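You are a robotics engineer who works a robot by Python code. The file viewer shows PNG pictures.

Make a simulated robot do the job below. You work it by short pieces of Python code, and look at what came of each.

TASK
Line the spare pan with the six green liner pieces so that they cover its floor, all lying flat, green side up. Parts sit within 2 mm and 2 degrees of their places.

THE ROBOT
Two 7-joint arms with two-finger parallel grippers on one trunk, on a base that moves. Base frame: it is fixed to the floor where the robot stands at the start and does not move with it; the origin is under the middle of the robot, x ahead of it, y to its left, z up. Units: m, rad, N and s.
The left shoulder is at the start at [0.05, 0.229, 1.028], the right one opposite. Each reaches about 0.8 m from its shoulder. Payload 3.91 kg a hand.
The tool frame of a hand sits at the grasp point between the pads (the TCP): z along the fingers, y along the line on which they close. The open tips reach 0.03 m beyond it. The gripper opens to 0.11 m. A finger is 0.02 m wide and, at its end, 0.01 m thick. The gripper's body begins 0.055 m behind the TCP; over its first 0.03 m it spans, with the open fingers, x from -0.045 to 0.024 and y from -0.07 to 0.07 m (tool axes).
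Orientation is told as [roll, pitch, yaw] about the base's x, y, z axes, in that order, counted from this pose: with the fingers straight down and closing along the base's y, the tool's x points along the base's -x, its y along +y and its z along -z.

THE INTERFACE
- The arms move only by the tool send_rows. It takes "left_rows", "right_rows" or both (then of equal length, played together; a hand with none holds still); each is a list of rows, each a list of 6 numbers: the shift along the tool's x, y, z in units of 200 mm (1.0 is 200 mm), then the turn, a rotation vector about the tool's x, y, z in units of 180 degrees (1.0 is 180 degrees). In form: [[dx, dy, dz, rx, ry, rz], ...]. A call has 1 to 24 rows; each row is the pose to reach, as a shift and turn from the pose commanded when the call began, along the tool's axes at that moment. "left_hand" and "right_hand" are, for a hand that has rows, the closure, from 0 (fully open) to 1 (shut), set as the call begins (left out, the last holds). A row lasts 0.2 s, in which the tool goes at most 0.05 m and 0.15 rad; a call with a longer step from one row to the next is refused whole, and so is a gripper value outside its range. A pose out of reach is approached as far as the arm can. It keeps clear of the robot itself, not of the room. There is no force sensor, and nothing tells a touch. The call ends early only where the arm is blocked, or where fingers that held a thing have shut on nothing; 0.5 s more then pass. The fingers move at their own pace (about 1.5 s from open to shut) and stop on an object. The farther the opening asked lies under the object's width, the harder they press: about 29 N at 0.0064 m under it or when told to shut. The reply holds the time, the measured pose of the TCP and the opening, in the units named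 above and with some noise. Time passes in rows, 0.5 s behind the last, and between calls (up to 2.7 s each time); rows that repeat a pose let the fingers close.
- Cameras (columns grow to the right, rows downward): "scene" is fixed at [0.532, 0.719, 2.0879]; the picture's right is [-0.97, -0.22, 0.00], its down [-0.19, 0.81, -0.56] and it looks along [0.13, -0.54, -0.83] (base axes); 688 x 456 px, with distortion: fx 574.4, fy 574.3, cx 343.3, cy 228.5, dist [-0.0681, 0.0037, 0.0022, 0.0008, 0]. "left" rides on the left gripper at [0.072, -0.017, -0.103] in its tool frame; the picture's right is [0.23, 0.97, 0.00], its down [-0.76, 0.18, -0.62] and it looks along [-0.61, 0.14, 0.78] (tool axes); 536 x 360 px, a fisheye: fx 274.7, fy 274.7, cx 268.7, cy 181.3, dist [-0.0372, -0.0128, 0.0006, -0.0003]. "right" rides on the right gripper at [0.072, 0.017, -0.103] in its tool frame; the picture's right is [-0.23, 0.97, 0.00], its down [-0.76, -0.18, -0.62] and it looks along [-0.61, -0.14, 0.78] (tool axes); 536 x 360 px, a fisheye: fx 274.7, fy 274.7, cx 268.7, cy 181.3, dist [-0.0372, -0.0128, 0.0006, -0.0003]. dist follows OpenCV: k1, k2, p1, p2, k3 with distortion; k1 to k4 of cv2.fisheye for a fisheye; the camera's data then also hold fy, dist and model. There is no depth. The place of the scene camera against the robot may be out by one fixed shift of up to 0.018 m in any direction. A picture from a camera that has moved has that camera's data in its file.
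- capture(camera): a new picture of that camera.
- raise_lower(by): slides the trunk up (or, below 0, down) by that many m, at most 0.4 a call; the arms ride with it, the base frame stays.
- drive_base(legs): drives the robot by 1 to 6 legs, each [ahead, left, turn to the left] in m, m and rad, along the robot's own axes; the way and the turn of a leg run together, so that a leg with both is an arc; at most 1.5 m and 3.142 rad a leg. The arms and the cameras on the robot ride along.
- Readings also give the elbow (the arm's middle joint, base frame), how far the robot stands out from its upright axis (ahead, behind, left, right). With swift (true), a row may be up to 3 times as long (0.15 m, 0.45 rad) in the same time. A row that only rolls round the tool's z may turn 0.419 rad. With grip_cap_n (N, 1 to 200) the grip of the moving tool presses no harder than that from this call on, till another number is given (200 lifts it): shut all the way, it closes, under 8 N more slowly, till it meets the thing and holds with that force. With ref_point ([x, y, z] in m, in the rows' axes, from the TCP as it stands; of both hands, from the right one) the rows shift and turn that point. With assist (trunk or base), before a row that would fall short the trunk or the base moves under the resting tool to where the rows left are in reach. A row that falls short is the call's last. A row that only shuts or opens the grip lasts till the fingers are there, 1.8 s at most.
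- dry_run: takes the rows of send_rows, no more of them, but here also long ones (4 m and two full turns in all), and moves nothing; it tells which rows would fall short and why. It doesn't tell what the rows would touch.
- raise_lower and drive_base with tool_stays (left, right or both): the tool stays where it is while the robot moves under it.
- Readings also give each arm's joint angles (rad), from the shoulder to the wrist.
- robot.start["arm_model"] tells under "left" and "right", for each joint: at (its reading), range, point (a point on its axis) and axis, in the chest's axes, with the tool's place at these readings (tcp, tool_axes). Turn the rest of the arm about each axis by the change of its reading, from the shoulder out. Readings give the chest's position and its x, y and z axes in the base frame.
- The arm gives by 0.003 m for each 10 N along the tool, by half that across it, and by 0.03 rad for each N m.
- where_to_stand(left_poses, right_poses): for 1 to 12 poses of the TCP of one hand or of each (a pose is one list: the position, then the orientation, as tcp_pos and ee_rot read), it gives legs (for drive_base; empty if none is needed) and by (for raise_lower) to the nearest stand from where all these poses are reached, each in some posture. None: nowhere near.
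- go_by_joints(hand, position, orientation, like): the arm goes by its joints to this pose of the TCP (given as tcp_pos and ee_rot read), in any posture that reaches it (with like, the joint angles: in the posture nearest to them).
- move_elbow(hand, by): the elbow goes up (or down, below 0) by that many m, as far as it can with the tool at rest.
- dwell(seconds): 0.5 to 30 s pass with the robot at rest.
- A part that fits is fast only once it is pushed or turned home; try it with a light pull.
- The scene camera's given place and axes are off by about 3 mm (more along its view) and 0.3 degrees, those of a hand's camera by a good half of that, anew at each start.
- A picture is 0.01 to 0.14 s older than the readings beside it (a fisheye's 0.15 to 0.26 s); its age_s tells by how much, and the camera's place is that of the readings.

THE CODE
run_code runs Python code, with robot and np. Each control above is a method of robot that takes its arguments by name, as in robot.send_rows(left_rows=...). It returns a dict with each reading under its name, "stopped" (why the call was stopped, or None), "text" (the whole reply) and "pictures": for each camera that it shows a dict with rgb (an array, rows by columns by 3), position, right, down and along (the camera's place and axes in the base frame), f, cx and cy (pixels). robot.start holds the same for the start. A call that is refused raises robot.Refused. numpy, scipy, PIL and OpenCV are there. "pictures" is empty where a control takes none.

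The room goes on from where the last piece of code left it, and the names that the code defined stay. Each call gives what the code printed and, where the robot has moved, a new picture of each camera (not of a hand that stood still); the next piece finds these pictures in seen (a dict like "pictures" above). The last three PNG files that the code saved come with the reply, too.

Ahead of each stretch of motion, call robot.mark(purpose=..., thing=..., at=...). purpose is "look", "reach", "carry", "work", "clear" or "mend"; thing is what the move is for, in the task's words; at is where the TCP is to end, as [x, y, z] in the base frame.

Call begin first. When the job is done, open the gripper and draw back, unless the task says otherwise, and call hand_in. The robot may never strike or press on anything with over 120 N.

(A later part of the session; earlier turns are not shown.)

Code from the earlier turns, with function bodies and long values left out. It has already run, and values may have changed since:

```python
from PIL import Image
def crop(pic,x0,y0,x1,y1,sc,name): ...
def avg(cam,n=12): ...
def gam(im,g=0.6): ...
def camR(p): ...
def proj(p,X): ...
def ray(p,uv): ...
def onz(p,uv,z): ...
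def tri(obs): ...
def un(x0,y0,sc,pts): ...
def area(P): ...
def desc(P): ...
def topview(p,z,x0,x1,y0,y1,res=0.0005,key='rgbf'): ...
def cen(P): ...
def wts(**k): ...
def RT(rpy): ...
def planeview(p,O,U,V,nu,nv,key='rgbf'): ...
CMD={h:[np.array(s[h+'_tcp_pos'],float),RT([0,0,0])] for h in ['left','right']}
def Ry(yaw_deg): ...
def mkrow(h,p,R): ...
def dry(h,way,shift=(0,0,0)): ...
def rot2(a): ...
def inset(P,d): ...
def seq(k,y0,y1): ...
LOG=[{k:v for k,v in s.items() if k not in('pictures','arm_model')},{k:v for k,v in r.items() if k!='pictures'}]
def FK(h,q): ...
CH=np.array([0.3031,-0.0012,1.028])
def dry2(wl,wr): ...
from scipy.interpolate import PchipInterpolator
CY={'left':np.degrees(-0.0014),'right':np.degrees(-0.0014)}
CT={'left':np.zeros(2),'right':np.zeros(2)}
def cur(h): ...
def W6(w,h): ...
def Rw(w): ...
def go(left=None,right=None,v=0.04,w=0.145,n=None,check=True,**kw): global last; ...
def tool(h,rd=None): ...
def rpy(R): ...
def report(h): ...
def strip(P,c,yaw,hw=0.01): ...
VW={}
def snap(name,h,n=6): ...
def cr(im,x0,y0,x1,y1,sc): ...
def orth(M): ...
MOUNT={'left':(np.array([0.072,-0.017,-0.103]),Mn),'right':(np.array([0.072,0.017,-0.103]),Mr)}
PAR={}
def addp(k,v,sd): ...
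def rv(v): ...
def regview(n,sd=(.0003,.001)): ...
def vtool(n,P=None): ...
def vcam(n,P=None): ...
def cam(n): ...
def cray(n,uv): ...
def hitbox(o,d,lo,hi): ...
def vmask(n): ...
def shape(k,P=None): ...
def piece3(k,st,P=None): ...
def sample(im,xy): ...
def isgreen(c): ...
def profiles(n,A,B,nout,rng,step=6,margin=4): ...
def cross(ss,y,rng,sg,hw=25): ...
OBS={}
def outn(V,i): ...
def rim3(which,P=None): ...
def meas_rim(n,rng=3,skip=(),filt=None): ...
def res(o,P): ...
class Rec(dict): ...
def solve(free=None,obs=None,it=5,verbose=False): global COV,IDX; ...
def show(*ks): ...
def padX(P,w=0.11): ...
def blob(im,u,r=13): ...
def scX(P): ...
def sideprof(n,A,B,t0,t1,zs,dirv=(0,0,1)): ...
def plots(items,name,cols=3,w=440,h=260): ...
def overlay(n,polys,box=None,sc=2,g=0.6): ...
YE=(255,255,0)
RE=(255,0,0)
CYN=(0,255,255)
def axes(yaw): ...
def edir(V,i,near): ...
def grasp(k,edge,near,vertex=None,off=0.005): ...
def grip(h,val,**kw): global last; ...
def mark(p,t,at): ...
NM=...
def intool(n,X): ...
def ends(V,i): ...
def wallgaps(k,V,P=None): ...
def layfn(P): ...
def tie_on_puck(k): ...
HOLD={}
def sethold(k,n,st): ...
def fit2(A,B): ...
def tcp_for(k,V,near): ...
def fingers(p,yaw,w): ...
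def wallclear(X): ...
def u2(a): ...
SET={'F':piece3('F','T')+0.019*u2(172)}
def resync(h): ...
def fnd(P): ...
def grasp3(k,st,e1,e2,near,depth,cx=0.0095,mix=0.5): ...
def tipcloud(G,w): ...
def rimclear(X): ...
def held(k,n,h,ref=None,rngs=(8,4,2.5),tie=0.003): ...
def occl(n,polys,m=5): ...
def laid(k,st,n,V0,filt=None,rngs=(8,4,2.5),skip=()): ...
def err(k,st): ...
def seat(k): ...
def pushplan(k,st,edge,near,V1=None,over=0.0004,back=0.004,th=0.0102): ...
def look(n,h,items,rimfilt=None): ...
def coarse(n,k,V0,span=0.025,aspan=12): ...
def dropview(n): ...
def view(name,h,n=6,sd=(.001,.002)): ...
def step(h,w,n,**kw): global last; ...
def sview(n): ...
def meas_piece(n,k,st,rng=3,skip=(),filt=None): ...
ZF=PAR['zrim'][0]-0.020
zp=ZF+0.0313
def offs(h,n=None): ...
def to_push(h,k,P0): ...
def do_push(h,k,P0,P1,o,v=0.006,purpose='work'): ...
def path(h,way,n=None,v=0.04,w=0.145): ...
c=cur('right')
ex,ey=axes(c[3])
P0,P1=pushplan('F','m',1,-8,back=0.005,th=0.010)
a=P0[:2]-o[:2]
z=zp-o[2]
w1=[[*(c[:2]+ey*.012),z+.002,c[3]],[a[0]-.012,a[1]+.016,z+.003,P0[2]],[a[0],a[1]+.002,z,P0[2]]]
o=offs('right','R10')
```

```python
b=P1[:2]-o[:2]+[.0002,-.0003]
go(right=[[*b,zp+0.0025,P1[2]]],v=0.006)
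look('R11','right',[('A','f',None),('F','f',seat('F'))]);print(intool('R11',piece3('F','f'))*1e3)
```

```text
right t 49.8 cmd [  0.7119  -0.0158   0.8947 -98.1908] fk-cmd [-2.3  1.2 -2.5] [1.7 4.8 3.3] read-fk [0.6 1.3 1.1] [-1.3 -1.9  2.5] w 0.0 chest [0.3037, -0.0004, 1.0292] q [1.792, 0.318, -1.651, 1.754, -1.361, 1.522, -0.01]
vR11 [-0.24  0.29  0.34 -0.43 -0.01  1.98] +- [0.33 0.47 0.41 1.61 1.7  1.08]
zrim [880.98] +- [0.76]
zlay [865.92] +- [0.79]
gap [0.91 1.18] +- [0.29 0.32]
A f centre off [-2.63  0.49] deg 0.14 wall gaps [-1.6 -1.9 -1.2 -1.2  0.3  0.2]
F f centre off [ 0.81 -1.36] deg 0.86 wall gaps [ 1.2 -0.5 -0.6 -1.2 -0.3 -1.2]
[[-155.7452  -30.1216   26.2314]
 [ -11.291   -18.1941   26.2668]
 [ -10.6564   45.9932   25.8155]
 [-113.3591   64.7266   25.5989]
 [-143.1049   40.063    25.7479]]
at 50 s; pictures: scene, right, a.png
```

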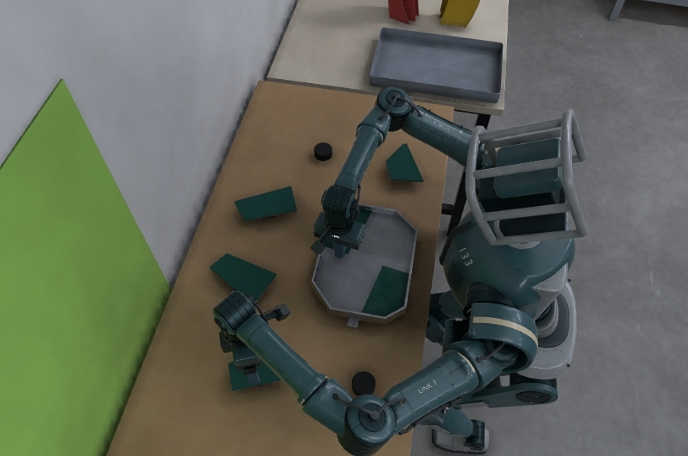

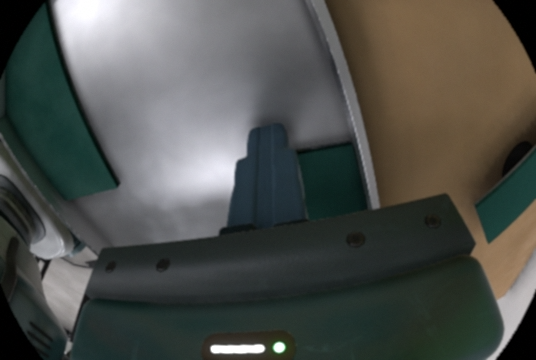

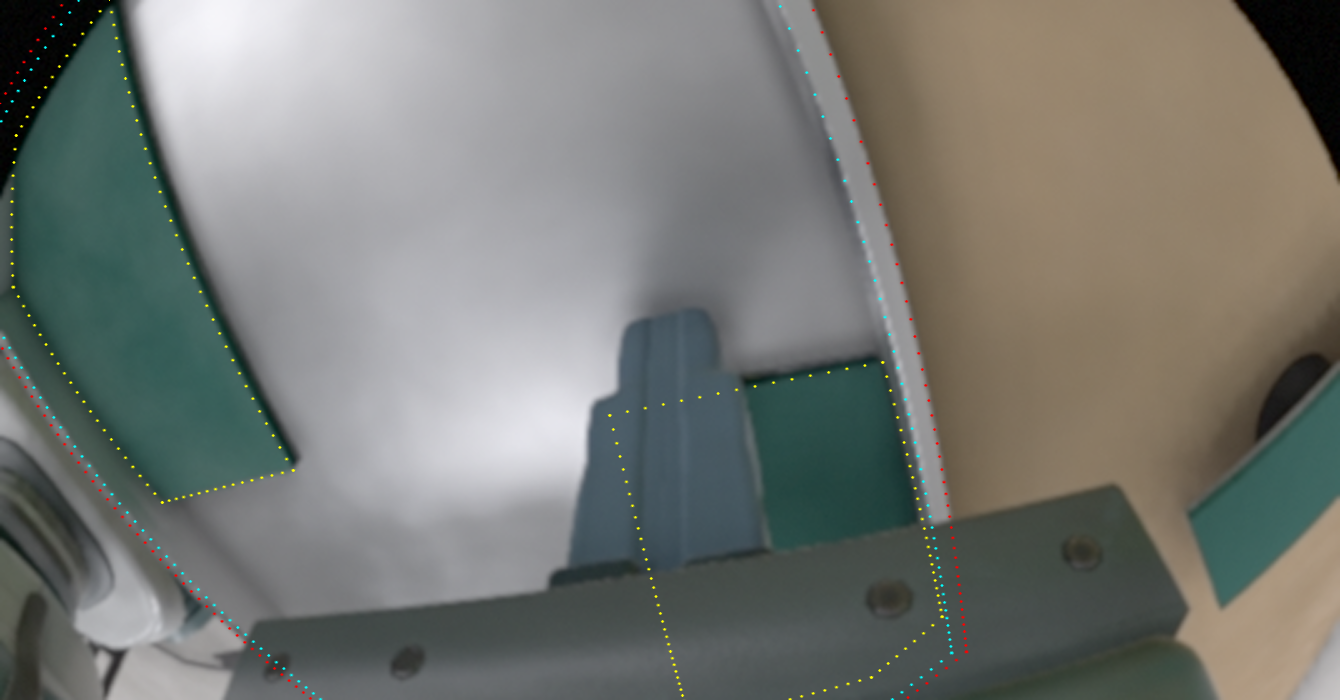

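```python
GE,wE,_=grasp3('E','0',3,0,30,0.009,0.0095,0.62);print(GE,wE,(piece3('E','0')-GE[:3])@Rw(GE)*1e3)
GB,wB,_=grasp3('B','0',1,3,-62,0.009,0.0095,0.5);print(GB,wB,(piece3('B','0')-GB[:3])@Rw(GB)*1e3)
def backoff(h,k,d2,to):
    c=cur(h);mark('clear',NM[k],to)
    go(**{h:[[*(c[:2]+d2*.004),c[2]+.001,c[3]],[*(c[:2]+d2*.006),c[2]+0.018,c[3]]]},n=2) if False else None
    rows=[np.array([*(c[:2]+d2*.004),c[2]+.001,c[3],0,0]),np.array([*(c[:2]+d2*.007),c[2]+.012,c[3],0,0]),np.array([*(c[:2]+d2*.007),c[2]+.032,c[3],0,0])]
    play(h,rows)
def play(h,ws,**kw):
    global last
    r=robot.send_rows(**{h+'_rows':[[float(a) for a in mkrow(h,w[:3],Rw(w))] for w in ws]},**kw);w=ws[-1];CMD[h]=[w[:3].copy(),Rw(w)];CY[h]=w[3];CT[h]=w[4:].copy()
    last={k:x for k,x in r.items() if k!='pictures'}; last['cmd']={h:cur(h) for h in CMD}; LOG.append(last)
    if r['stopped']: print('STOPPED',r['text']);raise Exception('stopped')
    report(h)
HB=GB.copy();HB[2]=0.96
backoff('right','F',axes(CY['right'])[0],HB)
c=cur('right');a=GE+[-.0015,0,.0025+.025,0,0,0];g=GE+[-.0015,0,.0025,0,0,0]
mark('reach',NM['E'],GE)
go(left=[a,g],right=[[c[0]-.012,c[1]-.04,0.95,c[3]+4],HB],right_hand=float(1-(wB+0.014)/0.11),left_hand=float(1-(wE+0.013)/0.11))
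view('L17','left');view('R12','right')
for rng in(6,2.5):
    meas_piece('L17','E','0',rng);meas_piece('L17','D','0',rng);meas_piece('R12','B','0',rng);meas_rim('R12',rng);solve(it=3)
def straddle(n,k):
    X=intool(n,piece3(k,'0'));g,w=strip(X[:,:2],np.zeros(2),0);print(n,k,'centroid',cen(X[:,:2])*1e3,'mid y',g[1]*1e3,'w',w,'depth',30-X[:,2].mean()*1e3,'\n',np.round(X*1e3,1).tolist())
show('vL17','vR12','ztop','gap');straddle('L17','E');straddle('R12','B')
sview('S3')
Image.fromarray(overlay('S3',[(seat('F'),YE),(seat('A'),YE)],(300,190,430,330),8)).save('a.png')
```

```text
[ 0.8259  0.3229  0.9007 35.5255  0.      0.    ] 0.07854371243196034 [[-47.108  -33.3304  21.    ]
 [  9.9964 -39.2719  21.    ]
 [ 74.3936   4.1507  21.    ]
 [ 79.2237  51.1058  21.    ]
 [-56.91    27.8567  21.    ]]
[  0.6108  -0.3297   0.9007 -65.2177   0.       0.    ] 0.07996264712404029 [[-66.0755 -24.1994  21.    ]
 [-65.42   -35.6294  21.    ]
 [ 74.9119 -43.7332  21.    ]
 [ 51.021   42.351   21.    ]
 [-14.8376  38.5478  21.    ]]
right t 50.8 cmd [  0.7129  -0.0089   0.9267 -98.1908] fk-cmd [-3.5  1.6 -2.8] [-1.7  4.9  4.7] read-fk [2.  1.8 1.2] [ 0.4  0.3 -1. ] w 0.0 chest [0.3035, -0.0006, 1.0292] q [1.838, 0.291, -1.607, 1.712, -1.307, 1.578, -0.017]
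left t 53.7 cmd [ 0.8244  0.3229  0.9032 35.5255] fk-cmd [ 0.1  0.5 -1.6] [-1.2  3.  -4.2] read-fk [0.8 0.5 1.7] [-1.9 -0.4  0.1] w 0.0911 chest [0.3036, -0.0006, 1.0294] q [1.855, 0.895, -1.799, 1.438, -1.393, 1.592, -2.0]
right t 53.7 cmd [  0.6108  -0.3297   0.96   -65.2177] fk-cmd [-0.8  1.4 -1.2] [-3.   3.   4.6] read-fk [2.  1.  1.4] [0.5 2.4 0.6] w 0.0944 chest [0.3036, -0.0006, 1.0294] q [1.855, 1.419, -1.407, 2.244, -1.248, 1.89, -1.129]
vL17 [ 0.28  0.15  0.67 -0.27  0.53 -1.04] +- [0.36 0.3  0.27 1.93 1.79 1.26]
vR12 [ 0.6  -0.15  1.16 -0.17 -0.31 -2.97] +- [0.36 0.41 0.37 1.82 1.93 1.48]
ztop [879.69] +- [0.77]
gap [0.86 1.33] +- [0.28 0.29]
L17 E centroid [8.8525 4.5589] mid y -1.6087555887708689 w 0.07857997668422978 depth 6.953352479110876 
 [[-48.0, -34.6, 22.7], [9.1, -40.9, 23.0], [73.7, 2.1, 23.3], [78.8, 49.0, 23.4], [-57.4, 26.6, 22.8]]
R12 B centroid [ 8.3462 -4.8083] mid y -0.17682519502967495 w 0.07981750178478986 depth -49.75727271281649 
 [[-67.3, -24.3, 79.9], [-66.7, -35.5, 80.0], [73.5, -43.9, 79.9], [50.2, 41.8, 79.5], [-15.9, 38.4, 79.5]]
at 54 s; pictures: scene, right, left, a.png
```

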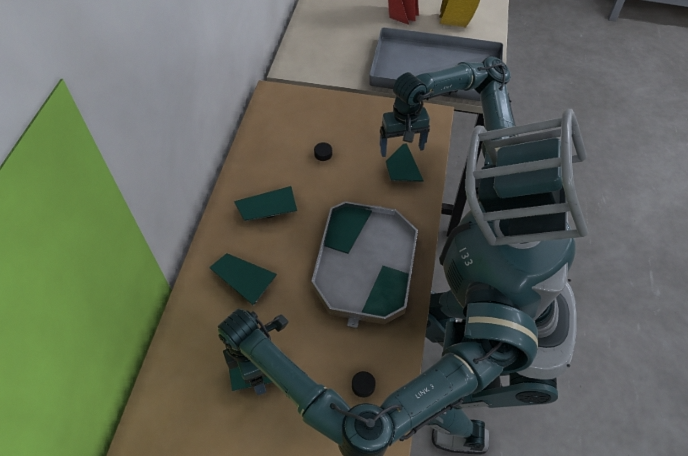

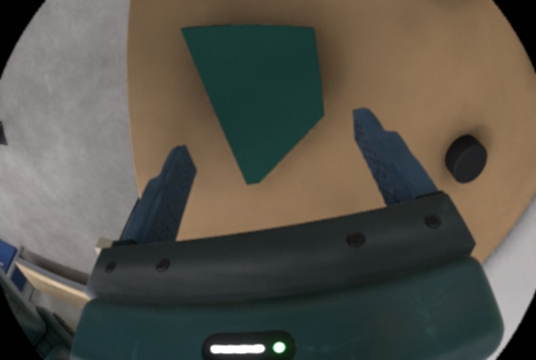

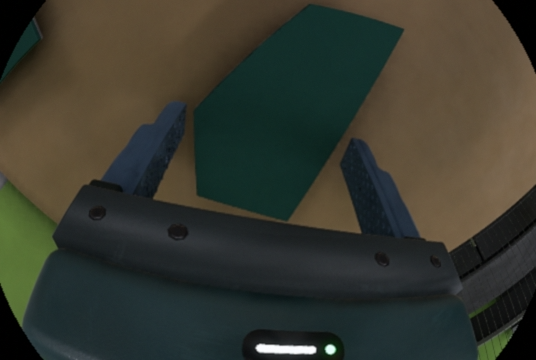

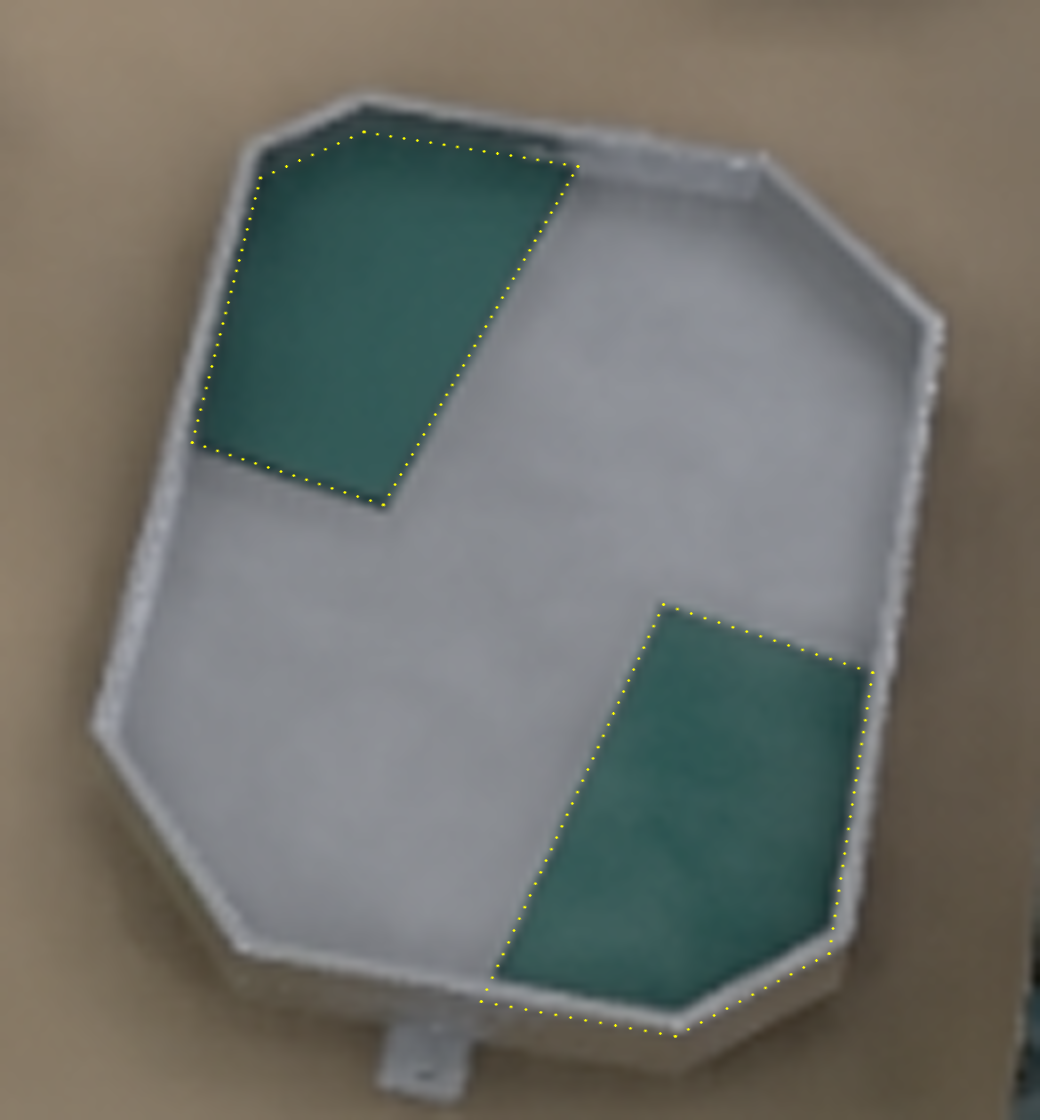

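```python
c=cur('left');ex,ey=axes(c[3])
step('left',[*(c[:2]-ex*.0012-ey*.0015),c[2]-.0018,c[3]+1.0],4,left_hand=1.0,grip_cap_n=15)
p,R=tool('left');HOLD['E']=(piece3('E','0')-p)@R
X=held('E','L18','left');print(cen(X[:,:2])*1e3)
sethold('E','L18','L18')
SET['E']=piece3('E','T')+0.0185*u2(83.5)
t,y=tcp_for('E',SET['E'],-5);print(t,y,wallclear(SET['E']),wallclear(np.vstack(fingers(t,y,0.0845))),((SET['E']-seat('F')[0])@outn(seat('F'),0)).min())
```

```text
left t 54.6 cmd [ 0.8263  0.3224  0.9014 36.5255] fk-cmd [ 0.7 -1.4 -1.5] [-1.9  2.5 -1.3] read-fk [0.8 1.6 1.5] [-0.3  2.1  0.8] w 0.0781 chest [0.3037, -0.0006, 1.0294] q [1.85, 0.885, -1.799, 1.429, -1.393, 1.587, -1.979]
L18 in tool [[-47.1, -34.2, 20.6], [10.0, -39.5, 20.6], [74.0, 4.6, 20.7], [78.3, 51.6, 20.8], [-57.6, 26.9, 20.6]] 
 change [[-0.2, -2.3, 0.5], [-0.2, -2.6, 0.4], [-0.0, -2.9, 0.3], [0.2, -2.9, 0.3], [0.1, -2.3, 0.6]] n 72 rms 0.4409577014548453
[9.0582 5.9528]
[ 0.6123 -0.1066] -3.7805959658186907 [ 59.8  19.2  16.5   3.4 115.3 185.1 171.6  84.5] [ 73.2   4.2   5.7  61.8 163.9 190.2 184.4 129.4] 0.004454253953516892
at 55 s; pictures: scene, left
```

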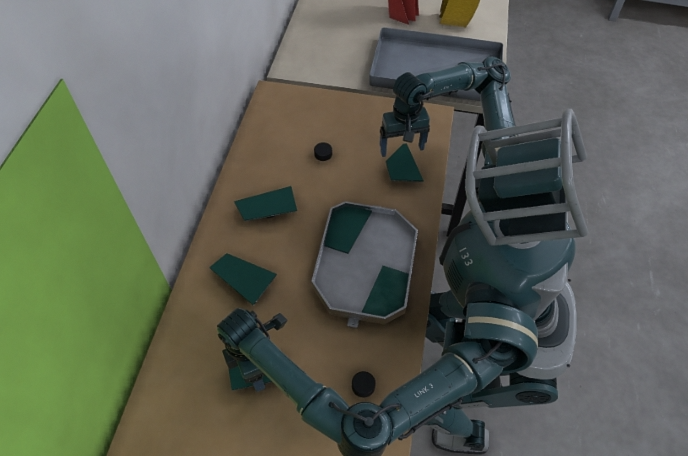

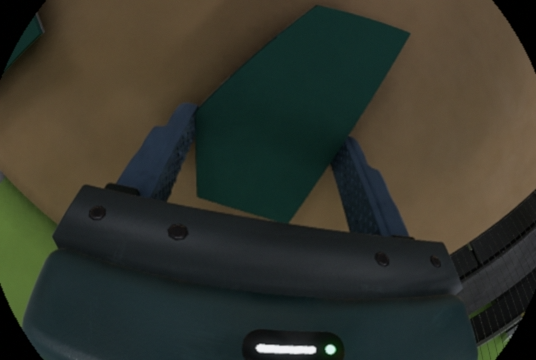

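```python
c=cur('left')
mark('carry',NM['E'],[*t,0.892])
go(left=[[c[0]-.002,c[1]-.003,0.92,c[3]-.5],[c[0]-.018,c[1]-.034,0.935,c[3]-4],[t[0]+.018,t[1]+.036,0.932,y+4],[*t,0.919,y]],v=0.03,w=0.13)
X=held('E','L19','left')
for rng in(5,2.5):
    meas_rim('L19',rng,filt=occl('L19',[piece3('E','L19')]));solve(it=3)
show('vL19','zrim','gap');print((piece3('E','L19')-SET['E'])*1e3)
Image.fromarray(overlay('L19',[(piece3('E','L19'),YE),(rim3('out'),RE),(rim3('in'),CYN),(seat('F'),YE),(seat('A'),YE)],(0,0,536,280),2.5)).save('a.png')
```

```text
left t 58.7 cmd [ 0.6123 -0.1066  0.919  -3.7806] fk-cmd [ 0.9 -0.8 -0.7] [ 1.   0.3 -0.3] read-fk [1.9 2.6 1.3] [ 0.2  2.6 -0.7] w 0.0781 chest [0.3052, 0.0003, 1.0282] q [1.915, -0.054, -1.609, 1.705, -1.236, 1.473, -1.471]
L19 in tool [[-47.2, -34.1, 20.4], [10.0, -39.3, 20.4], [73.9, 4.8, 20.7], [78.1, 51.8, 21.1], [-57.7, 27.0, 20.9]] 
 change [[-0.1, 0.1, -0.2], [-0.1, 0.2, -0.3], [-0.1, 0.2, -0.0], [-0.1, 0.2, 0.3], [-0.1, 0.1, 0.3]] n 51 rms 0.4231456718729714
vL19 [ 0.86  0.46 -0.05 -1.88 -0.18  4.59] +- [0.31 0.3  0.36 1.51 1.99 1.1 ]
zrim [880.98] +- [0.75]
gap [0.85 1.37] +- [0.28 0.28]
[[ 1.6922  0.2654 32.3576]
 [ 1.6936  0.0441 32.4988]
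 [ 1.5815 -0.1811 32.1819]
 [ 1.3915 -0.2212 31.7427]
 [ 1.4808  0.2876 31.7612]]
at 59 s; pictures: scene, left, a.png
```

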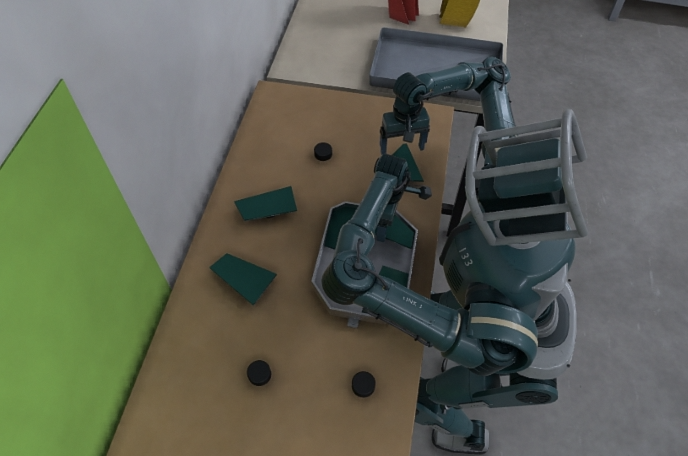

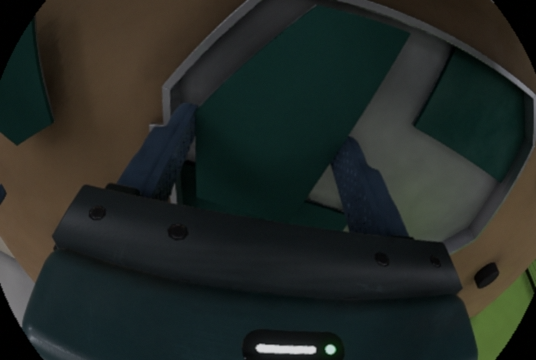

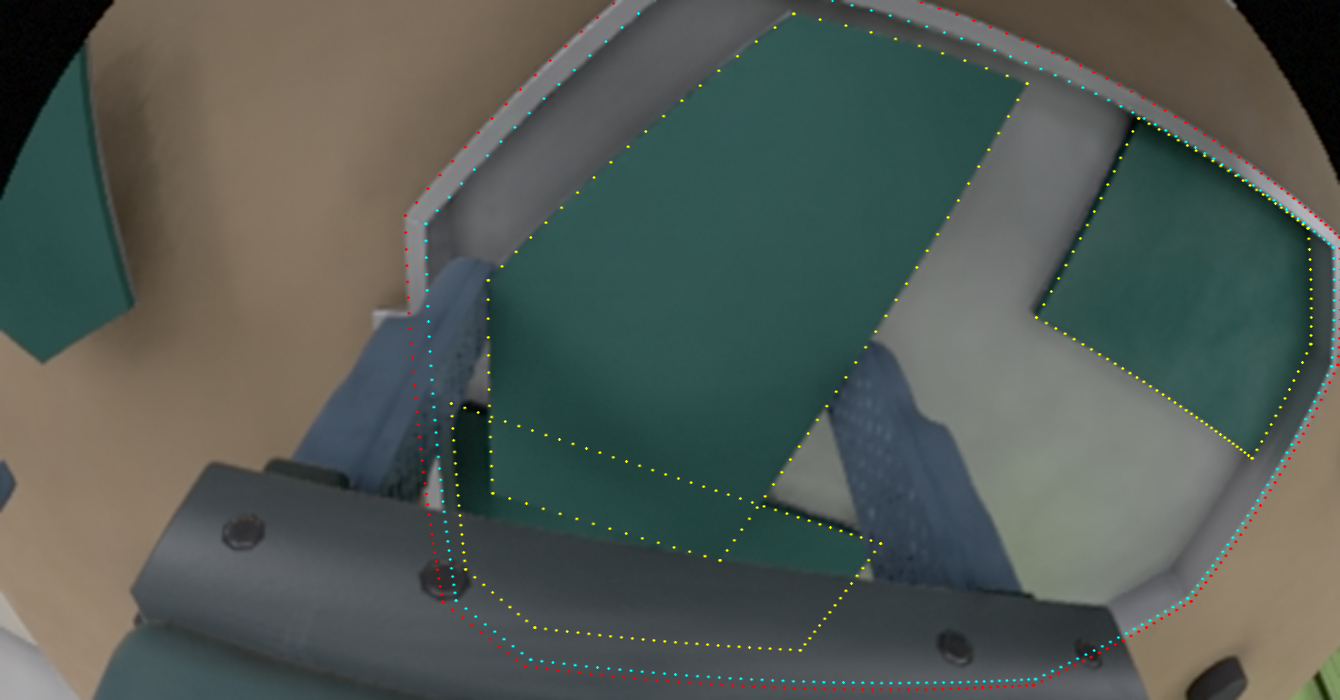

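```python
go(left=[[t[0]-.0012,t[1],ZF+0.031,y-0.2]],v=0.011)
grip('left',1-0.084/0.11)
view('L20','left');meas_rim('L20',4);solve(free=['vL20'],obs=[('L20','rim')]);laid('E','s','L20',SET['E'],skip=(4,));solve(it=3);err('E','s');show('vL20');print(intool('L20',piece3('E','s'))*1e3,len(OBS['L20','E']['e']))
assert np.abs(piece3('E','s')-SET['E'])[:,:2].max()<0.003 and len(OBS['L20','E']['e'])>35
P0,P1=pushplan('E','s',3,-15,back=0.005);print(P0,P1)
to_push('left','E',P0)
view('L21','left');meas_rim('L21',4);solve(free=['vL21'],obs=[('L21','rim')]);laid('E','s2','L21',piece3('E','s'),skip=(4,));laid('A','f2','L21',seat('A'));solve(it=3);err('E','s2');err('A','f2');show('vL21')
Image.fromarray(overlay('L21',[(piece3('E','s2'),YE),(rim3('out'),RE),(rim3('in'),CYN),(seat('F'),YE),(seat('A'),YE)],(0,0,536,280),2.5)).save('a.png')
```

```text
left t 60.0 cmd [ 0.6111 -0.1066  0.8919 -3.9806] fk-cmd [-1.  -1.4 -1.4] [ 1.4 -0.1  2.6] read-fk [1.1 0.5 1.9] [-0.2  3.  -0.1] w 0.0781 chest [0.3038, 0.0001, 1.0296] q [1.887, -0.065, -1.665, 1.731, -1.274, 1.414, -1.45]
left t 60.6 cmd [ 0.6111 -0.1066  0.8919 -3.9806] fk-cmd [-0.9 -1.8 -1.8] [-0.9  0.1  2.3] read-fk [1.  0.9 1.9] [2.  0.8 0.2] w 0.0837 chest [0.3037, 0.0001, 1.0297] q [1.885, -0.065, -1.665, 1.731, -1.276, 1.412, -1.45]
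E s centre off [ 1.34 16.65] deg -0.22 wall gaps [17.3 17.5 14.6 15.   2.6  2.8]
vL20 [ 0.36 -0.34  0.48  0.11 -0.09  0.32] +- [0.3  0.27 0.32 1.99 1.92 1.06]
[[-48.0971 -34.1081  25.0576]
 [  9.0401 -39.2966  25.1091]
 [ 72.8395   4.9048  25.1046]
 [ 77.0498  51.8818  25.0496]
 [-58.7139  26.9277  24.9735]] 60
[  0.6098  -0.0545 -14.2688] [  0.6069  -0.0772 -14.0489]
left t 61.3 cmd [ 0.6111 -0.1066  0.9052 -3.9806] fk-cmd [ 0.1 -1.  -2. ] [0.9 1.6 2.1] read-fk [1.8 0.3 2. ] [0.3 1.3 0.4] w 0.084 chest [0.3038, 0.0001, 1.0296] q [1.902, -0.059, -1.641, 1.721, -1.253, 1.438, -1.461]
left t 62.8 cmd [  0.6098  -0.0545   0.9022 -14.2688] fk-cmd [ 0.3 -0.4 -0.5] [ 1.3  0.8 -1.9] read-fk [1.6 1.3 2.3] [-0.4 -1.1 -0. ] w 0.0 chest [0.3038, 0.0, 1.0296] q [1.885, 0.11, -1.632, 1.901, -1.281, 1.449, -1.628]
E s2 centre off [ 0.87 16.15] deg -0.13 wall gaps [16.9 17.  14.  14.3  2.1  2.2]
A f2 centre off [-0.67  0.21] deg 0.12 wall gaps [0.4 0.  0.3 0.3 0.7 0.5]
vL21 [-0.03 -1.12 -0.33  0.07 -1.84 -0.07] +- [0.28 0.31 0.2  1.23 1.49 0.99]
at 63 s; pictures: scene, left, a.png
```

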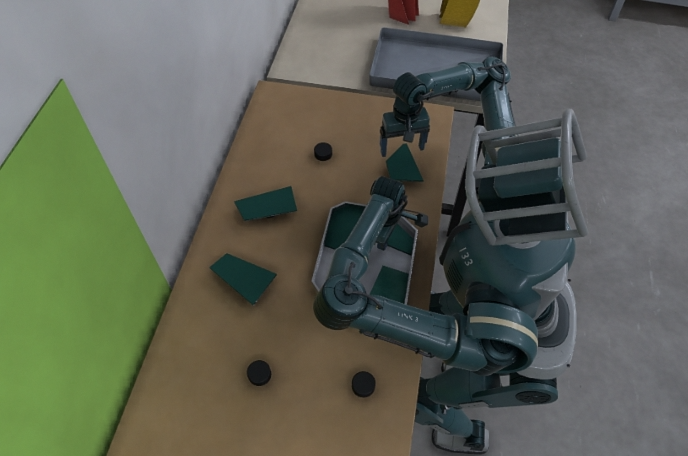

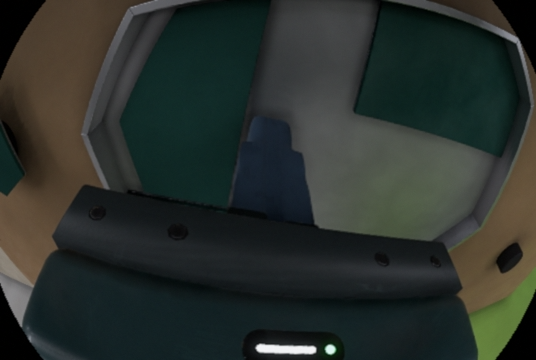

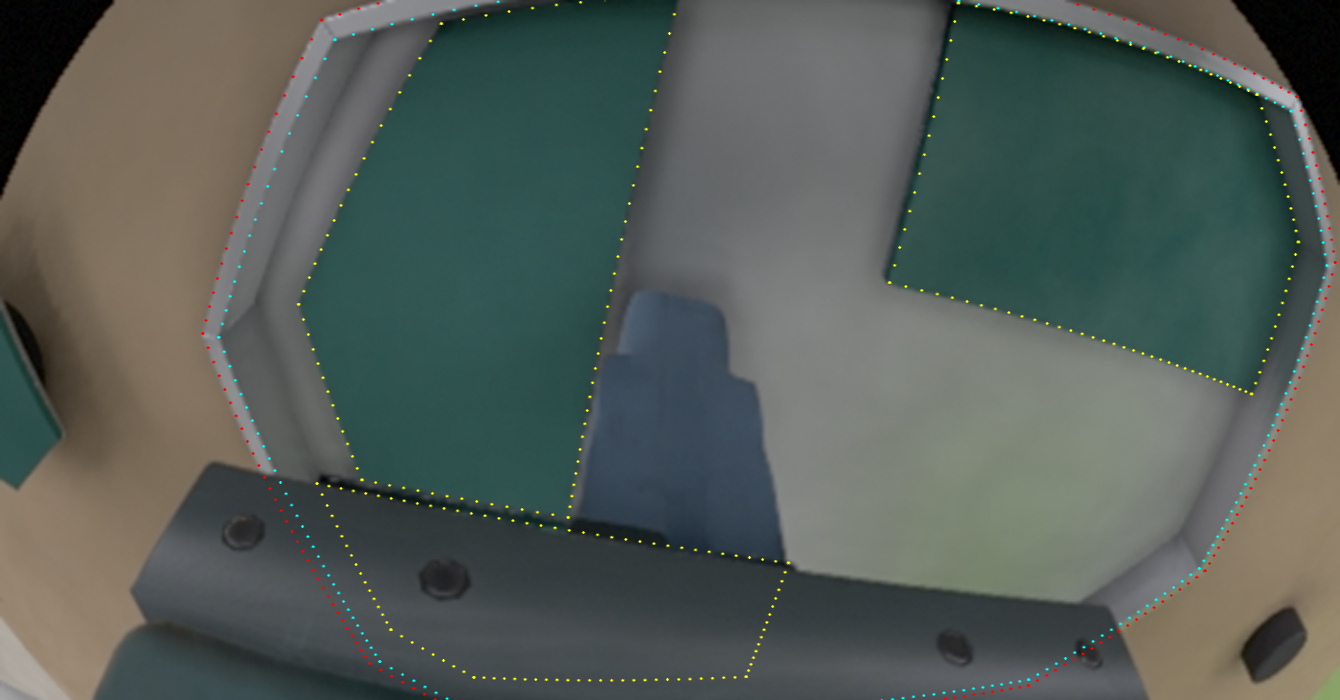

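```python
P0,P1=pushplan('E','s2',3,-15,back=0.005,over=0.0008,th=0.010)
do_push('left','E',P0,P1,np.array([0.0002,-0.0005,-0.001]))
view('L22','left');meas_rim('L22',4);solve(free=['vL22'],obs=[('L22','rim')]);laid('E','f','L22',seat('E'),skip=(4,));laid('A','f2','L22',None);solve(it=3);err('E','f');err('A','f2');show('vL22');print(intool('L22',piece3('E','f'))*1e3)
Image.fromarray(overlay('L22',[(piece3('E','f'),YE),(rim3('out'),RE),(rim3('in'),CYN),(seat('F'),YE),(seat('A'),YE)],(0,0,536,280),2.5)).save('a.png')
```

```text
left t 65.0 cmd [  0.6059  -0.0771   0.8932 -14.0477] fk-cmd [ 1.2 -1.  -1.2] [ 2.   0.3 -4.4] read-fk [1.3 2.6 1.6] [ 0.9 -1.  -1.4] w 0.0 chest [0.3038, 0.0003, 1.0296] q [1.866, 0.031, -1.642, 1.841, -1.3, 1.438, -1.609]
E f centre off [-0.7  -0.75] deg -0.09 wall gaps [ 0.1  0.1 -0.2 -0.   0.1  0.2]
A f2 centre off [-0.62  0.18] deg 0.09 wall gaps [0.4 0.1 0.3 0.3 0.7 0.5]
vL22 [ 0.19  0.08  0.38  2.52 -3.12 -1.51] +- [0.28 0.28 0.23 1.24 1.64 1.04]
[[-66.7564 -71.0661  26.4596]
 [-11.5748 -86.7434  26.3009]
 [ 59.341  -55.167   26.3408]
 [ 72.1845  -9.7968  26.5351]
 [-65.8773  -9.1053  26.7506]]
at 65 s; pictures: scene, left, a.png
```

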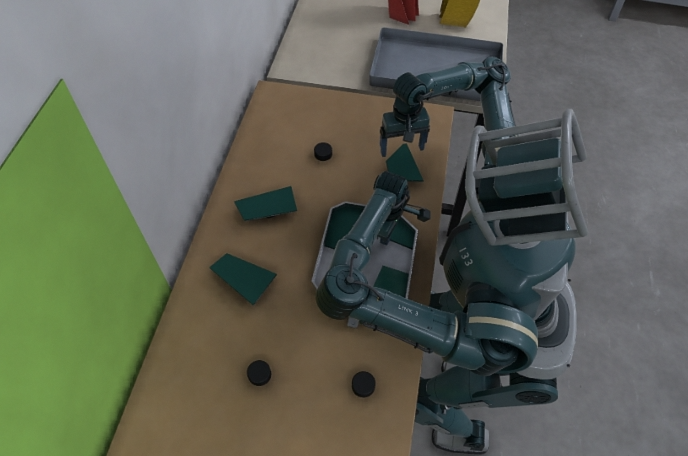

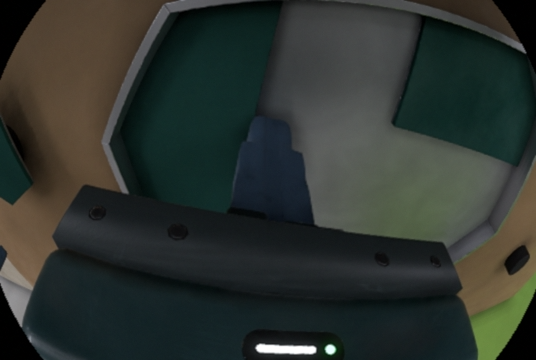

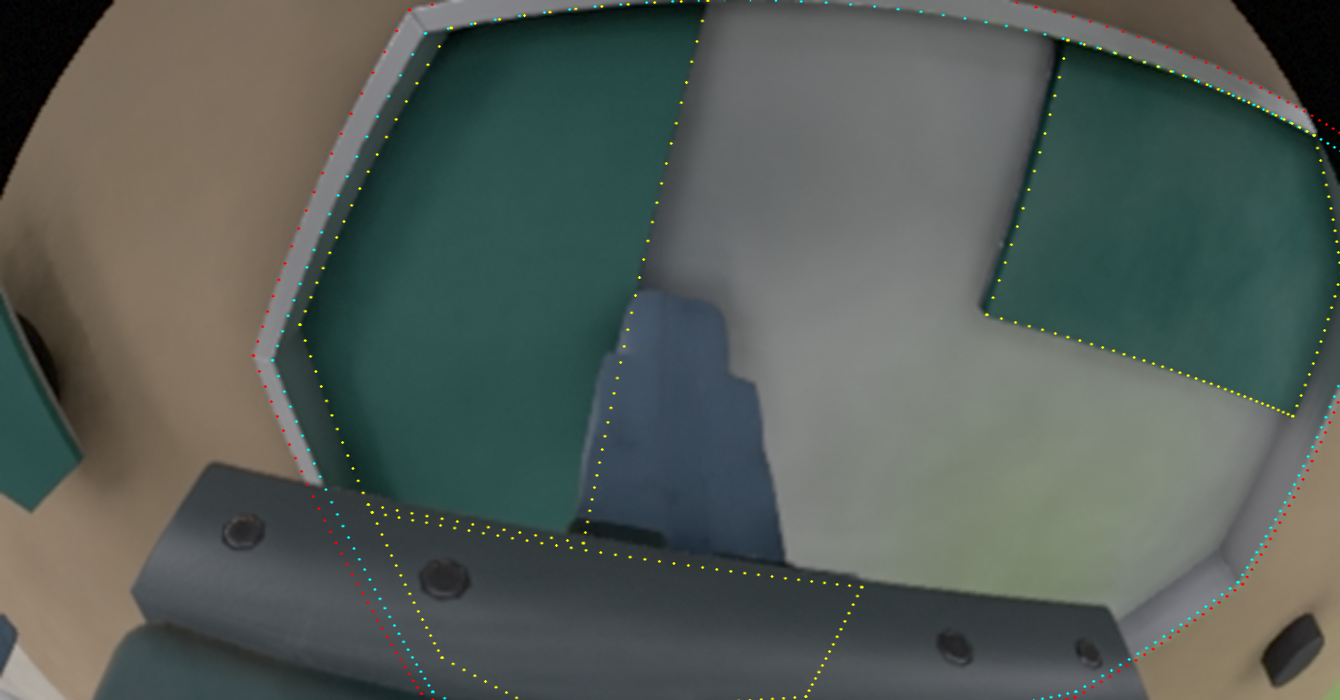

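```python
GD,wD,_=grasp3('D','0',0,2,160,0.008,0.0095,0.5);print(GD,wD,(piece3('D','0')-GD[:3])@Rw(GD)*1e3)
GB,wB,_=grasp3('B','0',1,3,-62,0.009,0.0095,0.5)
GC,wC,_=grasp3('C','0',0,2,-151,0.008,0.0095,0.5);print(GC,wC,(piece3('C','0')-GC[:3])@Rw(GC)*1e3)
HD=GD.copy();HD[2]=0.945
c=cur('left');up=[c[0],c[1],0.93,c[3]]
rr=[cur('right'),GB,GB+[0,0,.035,0,0,0],[0.675,0.08,0.93,6],[0.675,0.08,0.892,6],[0.67,0.03,0.892,9]]
print(dry2([up]+[HD]*5,rr))
```

```text
[  0.9295   0.1014   0.9018 159.7987   0.       0.    ] 0.07768550909578098 [[ 65.0926  28.0454  22.    ]
 [-74.2778  48.1015  22.    ]
 [-77.1642 -48.508   22.    ]
 [ 75.1495 -26.5894  22.    ]]
[   0.9351   -0.1095    0.9018 -151.0553    0.        0.    ] 0.07495993499759337 [[ 74.1474  33.3782  22.    ]
 [-82.587   41.0256  22.    ]
 [-79.3031 -40.863   22.    ]
 [ 58.9083 -34.1194  22.    ]]
every row is in reach
at 65 s; pictures: scene
```

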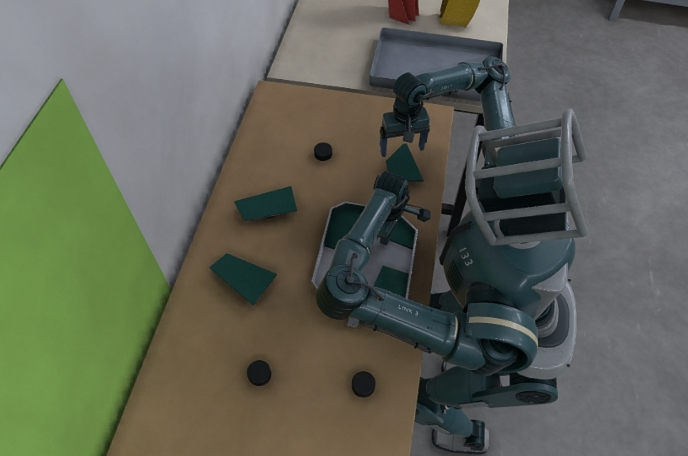

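```python
WL=[0.865,0.145,0.96,GD[3]]
backoff('left','E',axes(CY['left'])[1],WL)
c=cur('left');g=GB+[.0005,-.001,.001,0,0,0]
mark('reach',NM['B'],GB)
go(left=[[c[0]+.015,c[1]+.025,0.95,c[3]+14],WL[:3]+[150]],right=[g+[0,0,.025,0,0,0],g],left_hand=float(1-(wD+0.014)/0.11),w=0.146)
view('L23','left');view('R13','right')
for rng in(6,2.5):
    meas_piece('L23','D','0',rng);meas_piece('L23','C','0',rng);meas_rim('L23',rng);meas_piece('R13','B','0',rng);meas_rim('R13',rng);solve(it=3)
show('vL23','vR13','ztop','gap');straddle('R13','B')
```

```text
left t 66.2 cmd [  0.6076  -0.0703   0.9252 -14.0477] fk-cmd [-0.2 -0.6 -2.5] [ 1.6 -0.1 -5.5] read-fk [0.2 0.9 1.1] [-0.6 -0.1 -0.4] w 0.0 chest [0.3038, 0.0001, 1.0297] q [1.923, 0.061, -1.597, 1.841, -1.232, 1.477, -1.632]
left t 71.0 cmd [  0.865   0.145   0.96  150.   ] fk-cmd [-0.5 -1.4  0.2] [-4.2 -4.4 -1.6] read-fk [1.6 1.1 0.5] [-0.5  0.3 -0.4] w 0.0919 chest [0.3043, -0.0007, 1.0289] q [2.035, 0.37, -1.998, 1.166, -1.079, 1.524, 0.168]
right t 71.0 cmd [  0.6111  -0.3306   0.9018 -64.9761] fk-cmd [ 0.2 -0.7 -0.9] [-2.   4.6  1.7] read-fk [0.9 1.7 1.2] [-0.5  0.8  1.4] w 0.0944 chest [0.3043, -0.0007, 1.0289] q [1.723, 1.478, -1.482, 2.302, -1.396, 1.744, -1.171]
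vL23 [-0.13  0.4  -0.28  1.74 -1.64  0.76] +- [0.37 0.28 0.31 1.32 1.51 0.98]
vR13 [0.21 0.27 0.38 0.21 0.87 2.05] +- [0.31 0.35 0.3  1.57 1.82 1.26]
ztop [879.75] +- [0.76]
gap [0.86 1.33] +- [0.28 0.27]
R13 B centroid [11.0954 -4.9352] mid y -0.30325471156310635 w 0.07947972497589162 depth 8.91699243408554 
 [[-64.5, -25.1, 21.1], [-63.8, -36.2, 21.2], [76.6, -43.5, 21.5], [52.6, 42.0, 20.9], [-13.5, 38.0, 20.8]]
at 71 s; pictures: scene, right, left
```

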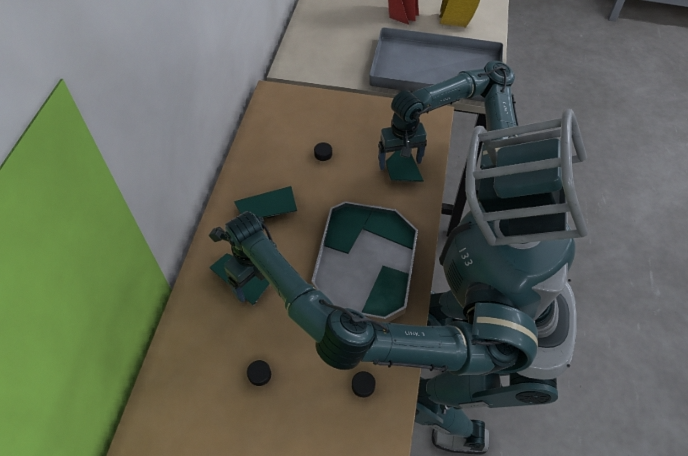

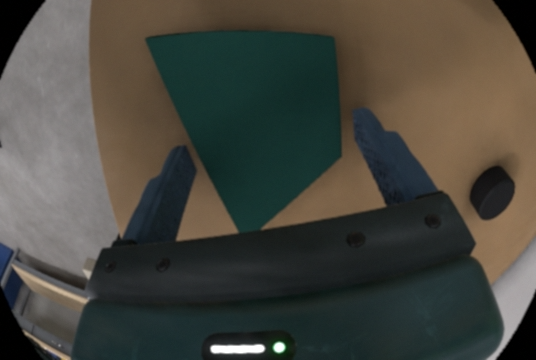

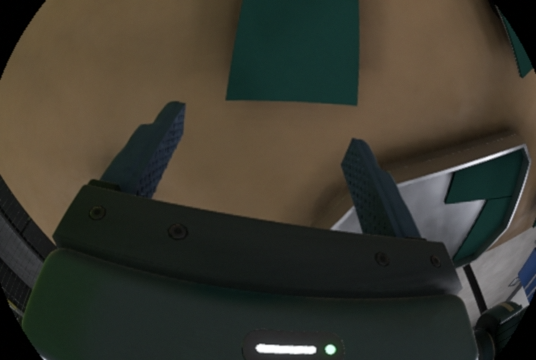

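```python
c=cur('right');ex,ey=axes(c[3])
step('right',[*(c[:2]+ex*.0011),c[2],c[3]],4,right_hand=1.0,grip_cap_n=15)
p,R=tool('right');HOLD['B']=(piece3('B','0')-p)@R
X=held('B','R14','right');print(cen(X[:,:2])*1e3)
sethold('B','R14','R14')
SET['B']=piece3('B','T')+0.018*u2(-94)
t,y=tcp_for('B',SET['B'],6);print(t,y,wallclear(SET['B']),wallclear(np.vstack(fingers(t,y,0.0855))),((SET['B']-seat('A')[3])@outn(seat('A'),3)).min())
el=np.array(last['left_elbow']);wr_=tool('left')[0]+[0,0,.19];seg=np.linspace(el,wr_,50);print(el,np.linalg.norm(seg-[*t,1.115],axis=1).min())
```

```text
right t 72.3 cmd [  0.6107  -0.3296   0.9018 -64.9761] fk-cmd [-0.  -0.7 -1.1] [-3.2  4.5 -0.5] read-fk [0.8 0.7 0.1] [0.6 0.9 3.5] w 0.0799 chest [0.3043, -0.0007, 1.0289] q [1.723, 1.477, -1.482, 2.306, -1.396, 1.744, -1.164]
R14 in tool [[-65.8, -25.6, 20.9], [-65.1, -36.8, 21.0], [75.3, -44.1, 21.4], [51.4, 41.4, 20.5], [-14.8, 37.4, 20.4]] 
 change [[-0.3, -1.5, -0.3], [-0.2, -1.5, -0.3], [-0.2, -1.1, 0.2], [-0.5, -1.1, -0.2], [-0.5, -1.4, -0.4]] n 76 rms 0.34361585553282986
[ 9.8172 -5.5194]
[0.6819 0.0819] 4.96768281470105 [144.1 195.7 162.3  78.7  51.7  18.8  14.2   2.6] [163.7 190.5 200.3 137.9  67.5   3.3   7.9  56.6] 0.0042730823541749525
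[0.6228 0.3261 1.1564] 0.16406272164833208
at 72 s; pictures: scene, right
```

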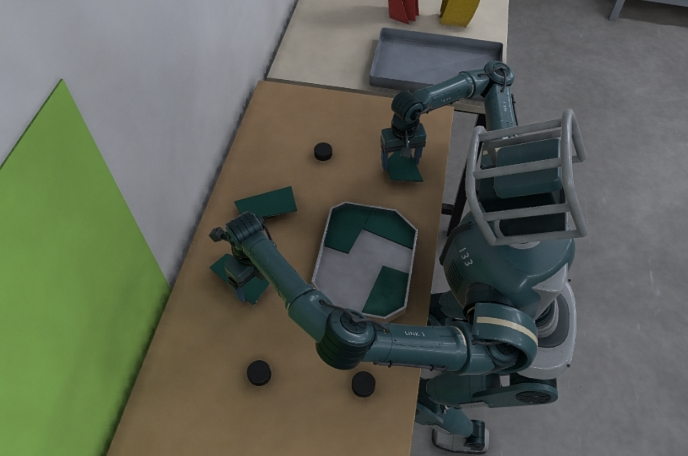

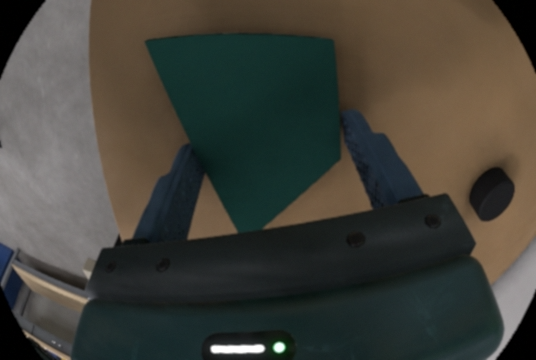

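```python
SET['B']=piece3('B','T')+0.0185*u2(-96.5);t,y=tcp_for('B',SET['B'],6)
c=cur('right')
mark('carry',NM['B'],[*t,0.892])
go(right=[[c[0]+.001,c[1]+.003,0.92,c[3]+1],[c[0]+.007,c[1]+.036,0.935,c[3]+6],[t[0]-.006,t[1]-.036,0.933,y-6],[t[0]+.001,t[1],0.92,y]],v=0.03,w=0.13)
X=held('B','R15','right')
for rng in(5,2.5):
    meas_rim('R15',rng,filt=occl('R15',[piece3('B','R15')]));solve(it=3)
show('vR15','zrim','gap');print((piece3('B','R15')-SET['B'])*1e3)
Image.fromarray(overlay('R15',[(piece3('B','R15'),YE),(rim3('out'),RE),(rim3('in'),CYN),(seat('F'),YE),(seat('A'),YE),(seat('E'),YE)],(0,0,536,280),2.5)).save('a.png')
```

```text
right t 76.3 cmd [0.682  0.0815 0.92   4.9677] fk-cmd [-0.7 -1.3 -2.3] [0.8 2.1 2.7] read-fk [ 1.3  0.7 -0.7] [-0.   1.  -1.4] w 0.0791 chest [0.3052, -0.0007, 1.0281] q [1.751, 0.026, -1.51, 1.573, -1.388, 1.634, -1.674]
R15 in tool [[-65.9, -24.4, 20.5], [-65.2, -35.6, 20.3], [75.2, -42.8, 20.3], [51.2, 42.7, 21.8], [-15.0, 38.7, 21.7]] 
 change [[-0.1, 1.2, -0.3], [-0.1, 1.2, -0.7], [-0.1, 1.3, -1.1], [-0.2, 1.3, 1.3], [-0.2, 1.2, 1.3]] n 67 rms 0.3740248985923289
vR15 [ 0.9  -0.96 -0.64  0.21  0.42  1.04] +- [0.45 0.35 0.42 1.65 1.75 1.49]
zrim [880.99] +- [0.75]
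gap [0.85 1.34] +- [0.28 0.27]
[[ 1.4126 -0.7892 29.6037]
 [ 1.4417 -0.787  29.7536]
 [ 1.5032 -1.1168 30.4052]
 [ 1.2602 -1.0801 29.1832]
 [ 1.269  -0.9132 28.9742]]
at 76 s; pictures: scene, right, a.png
```

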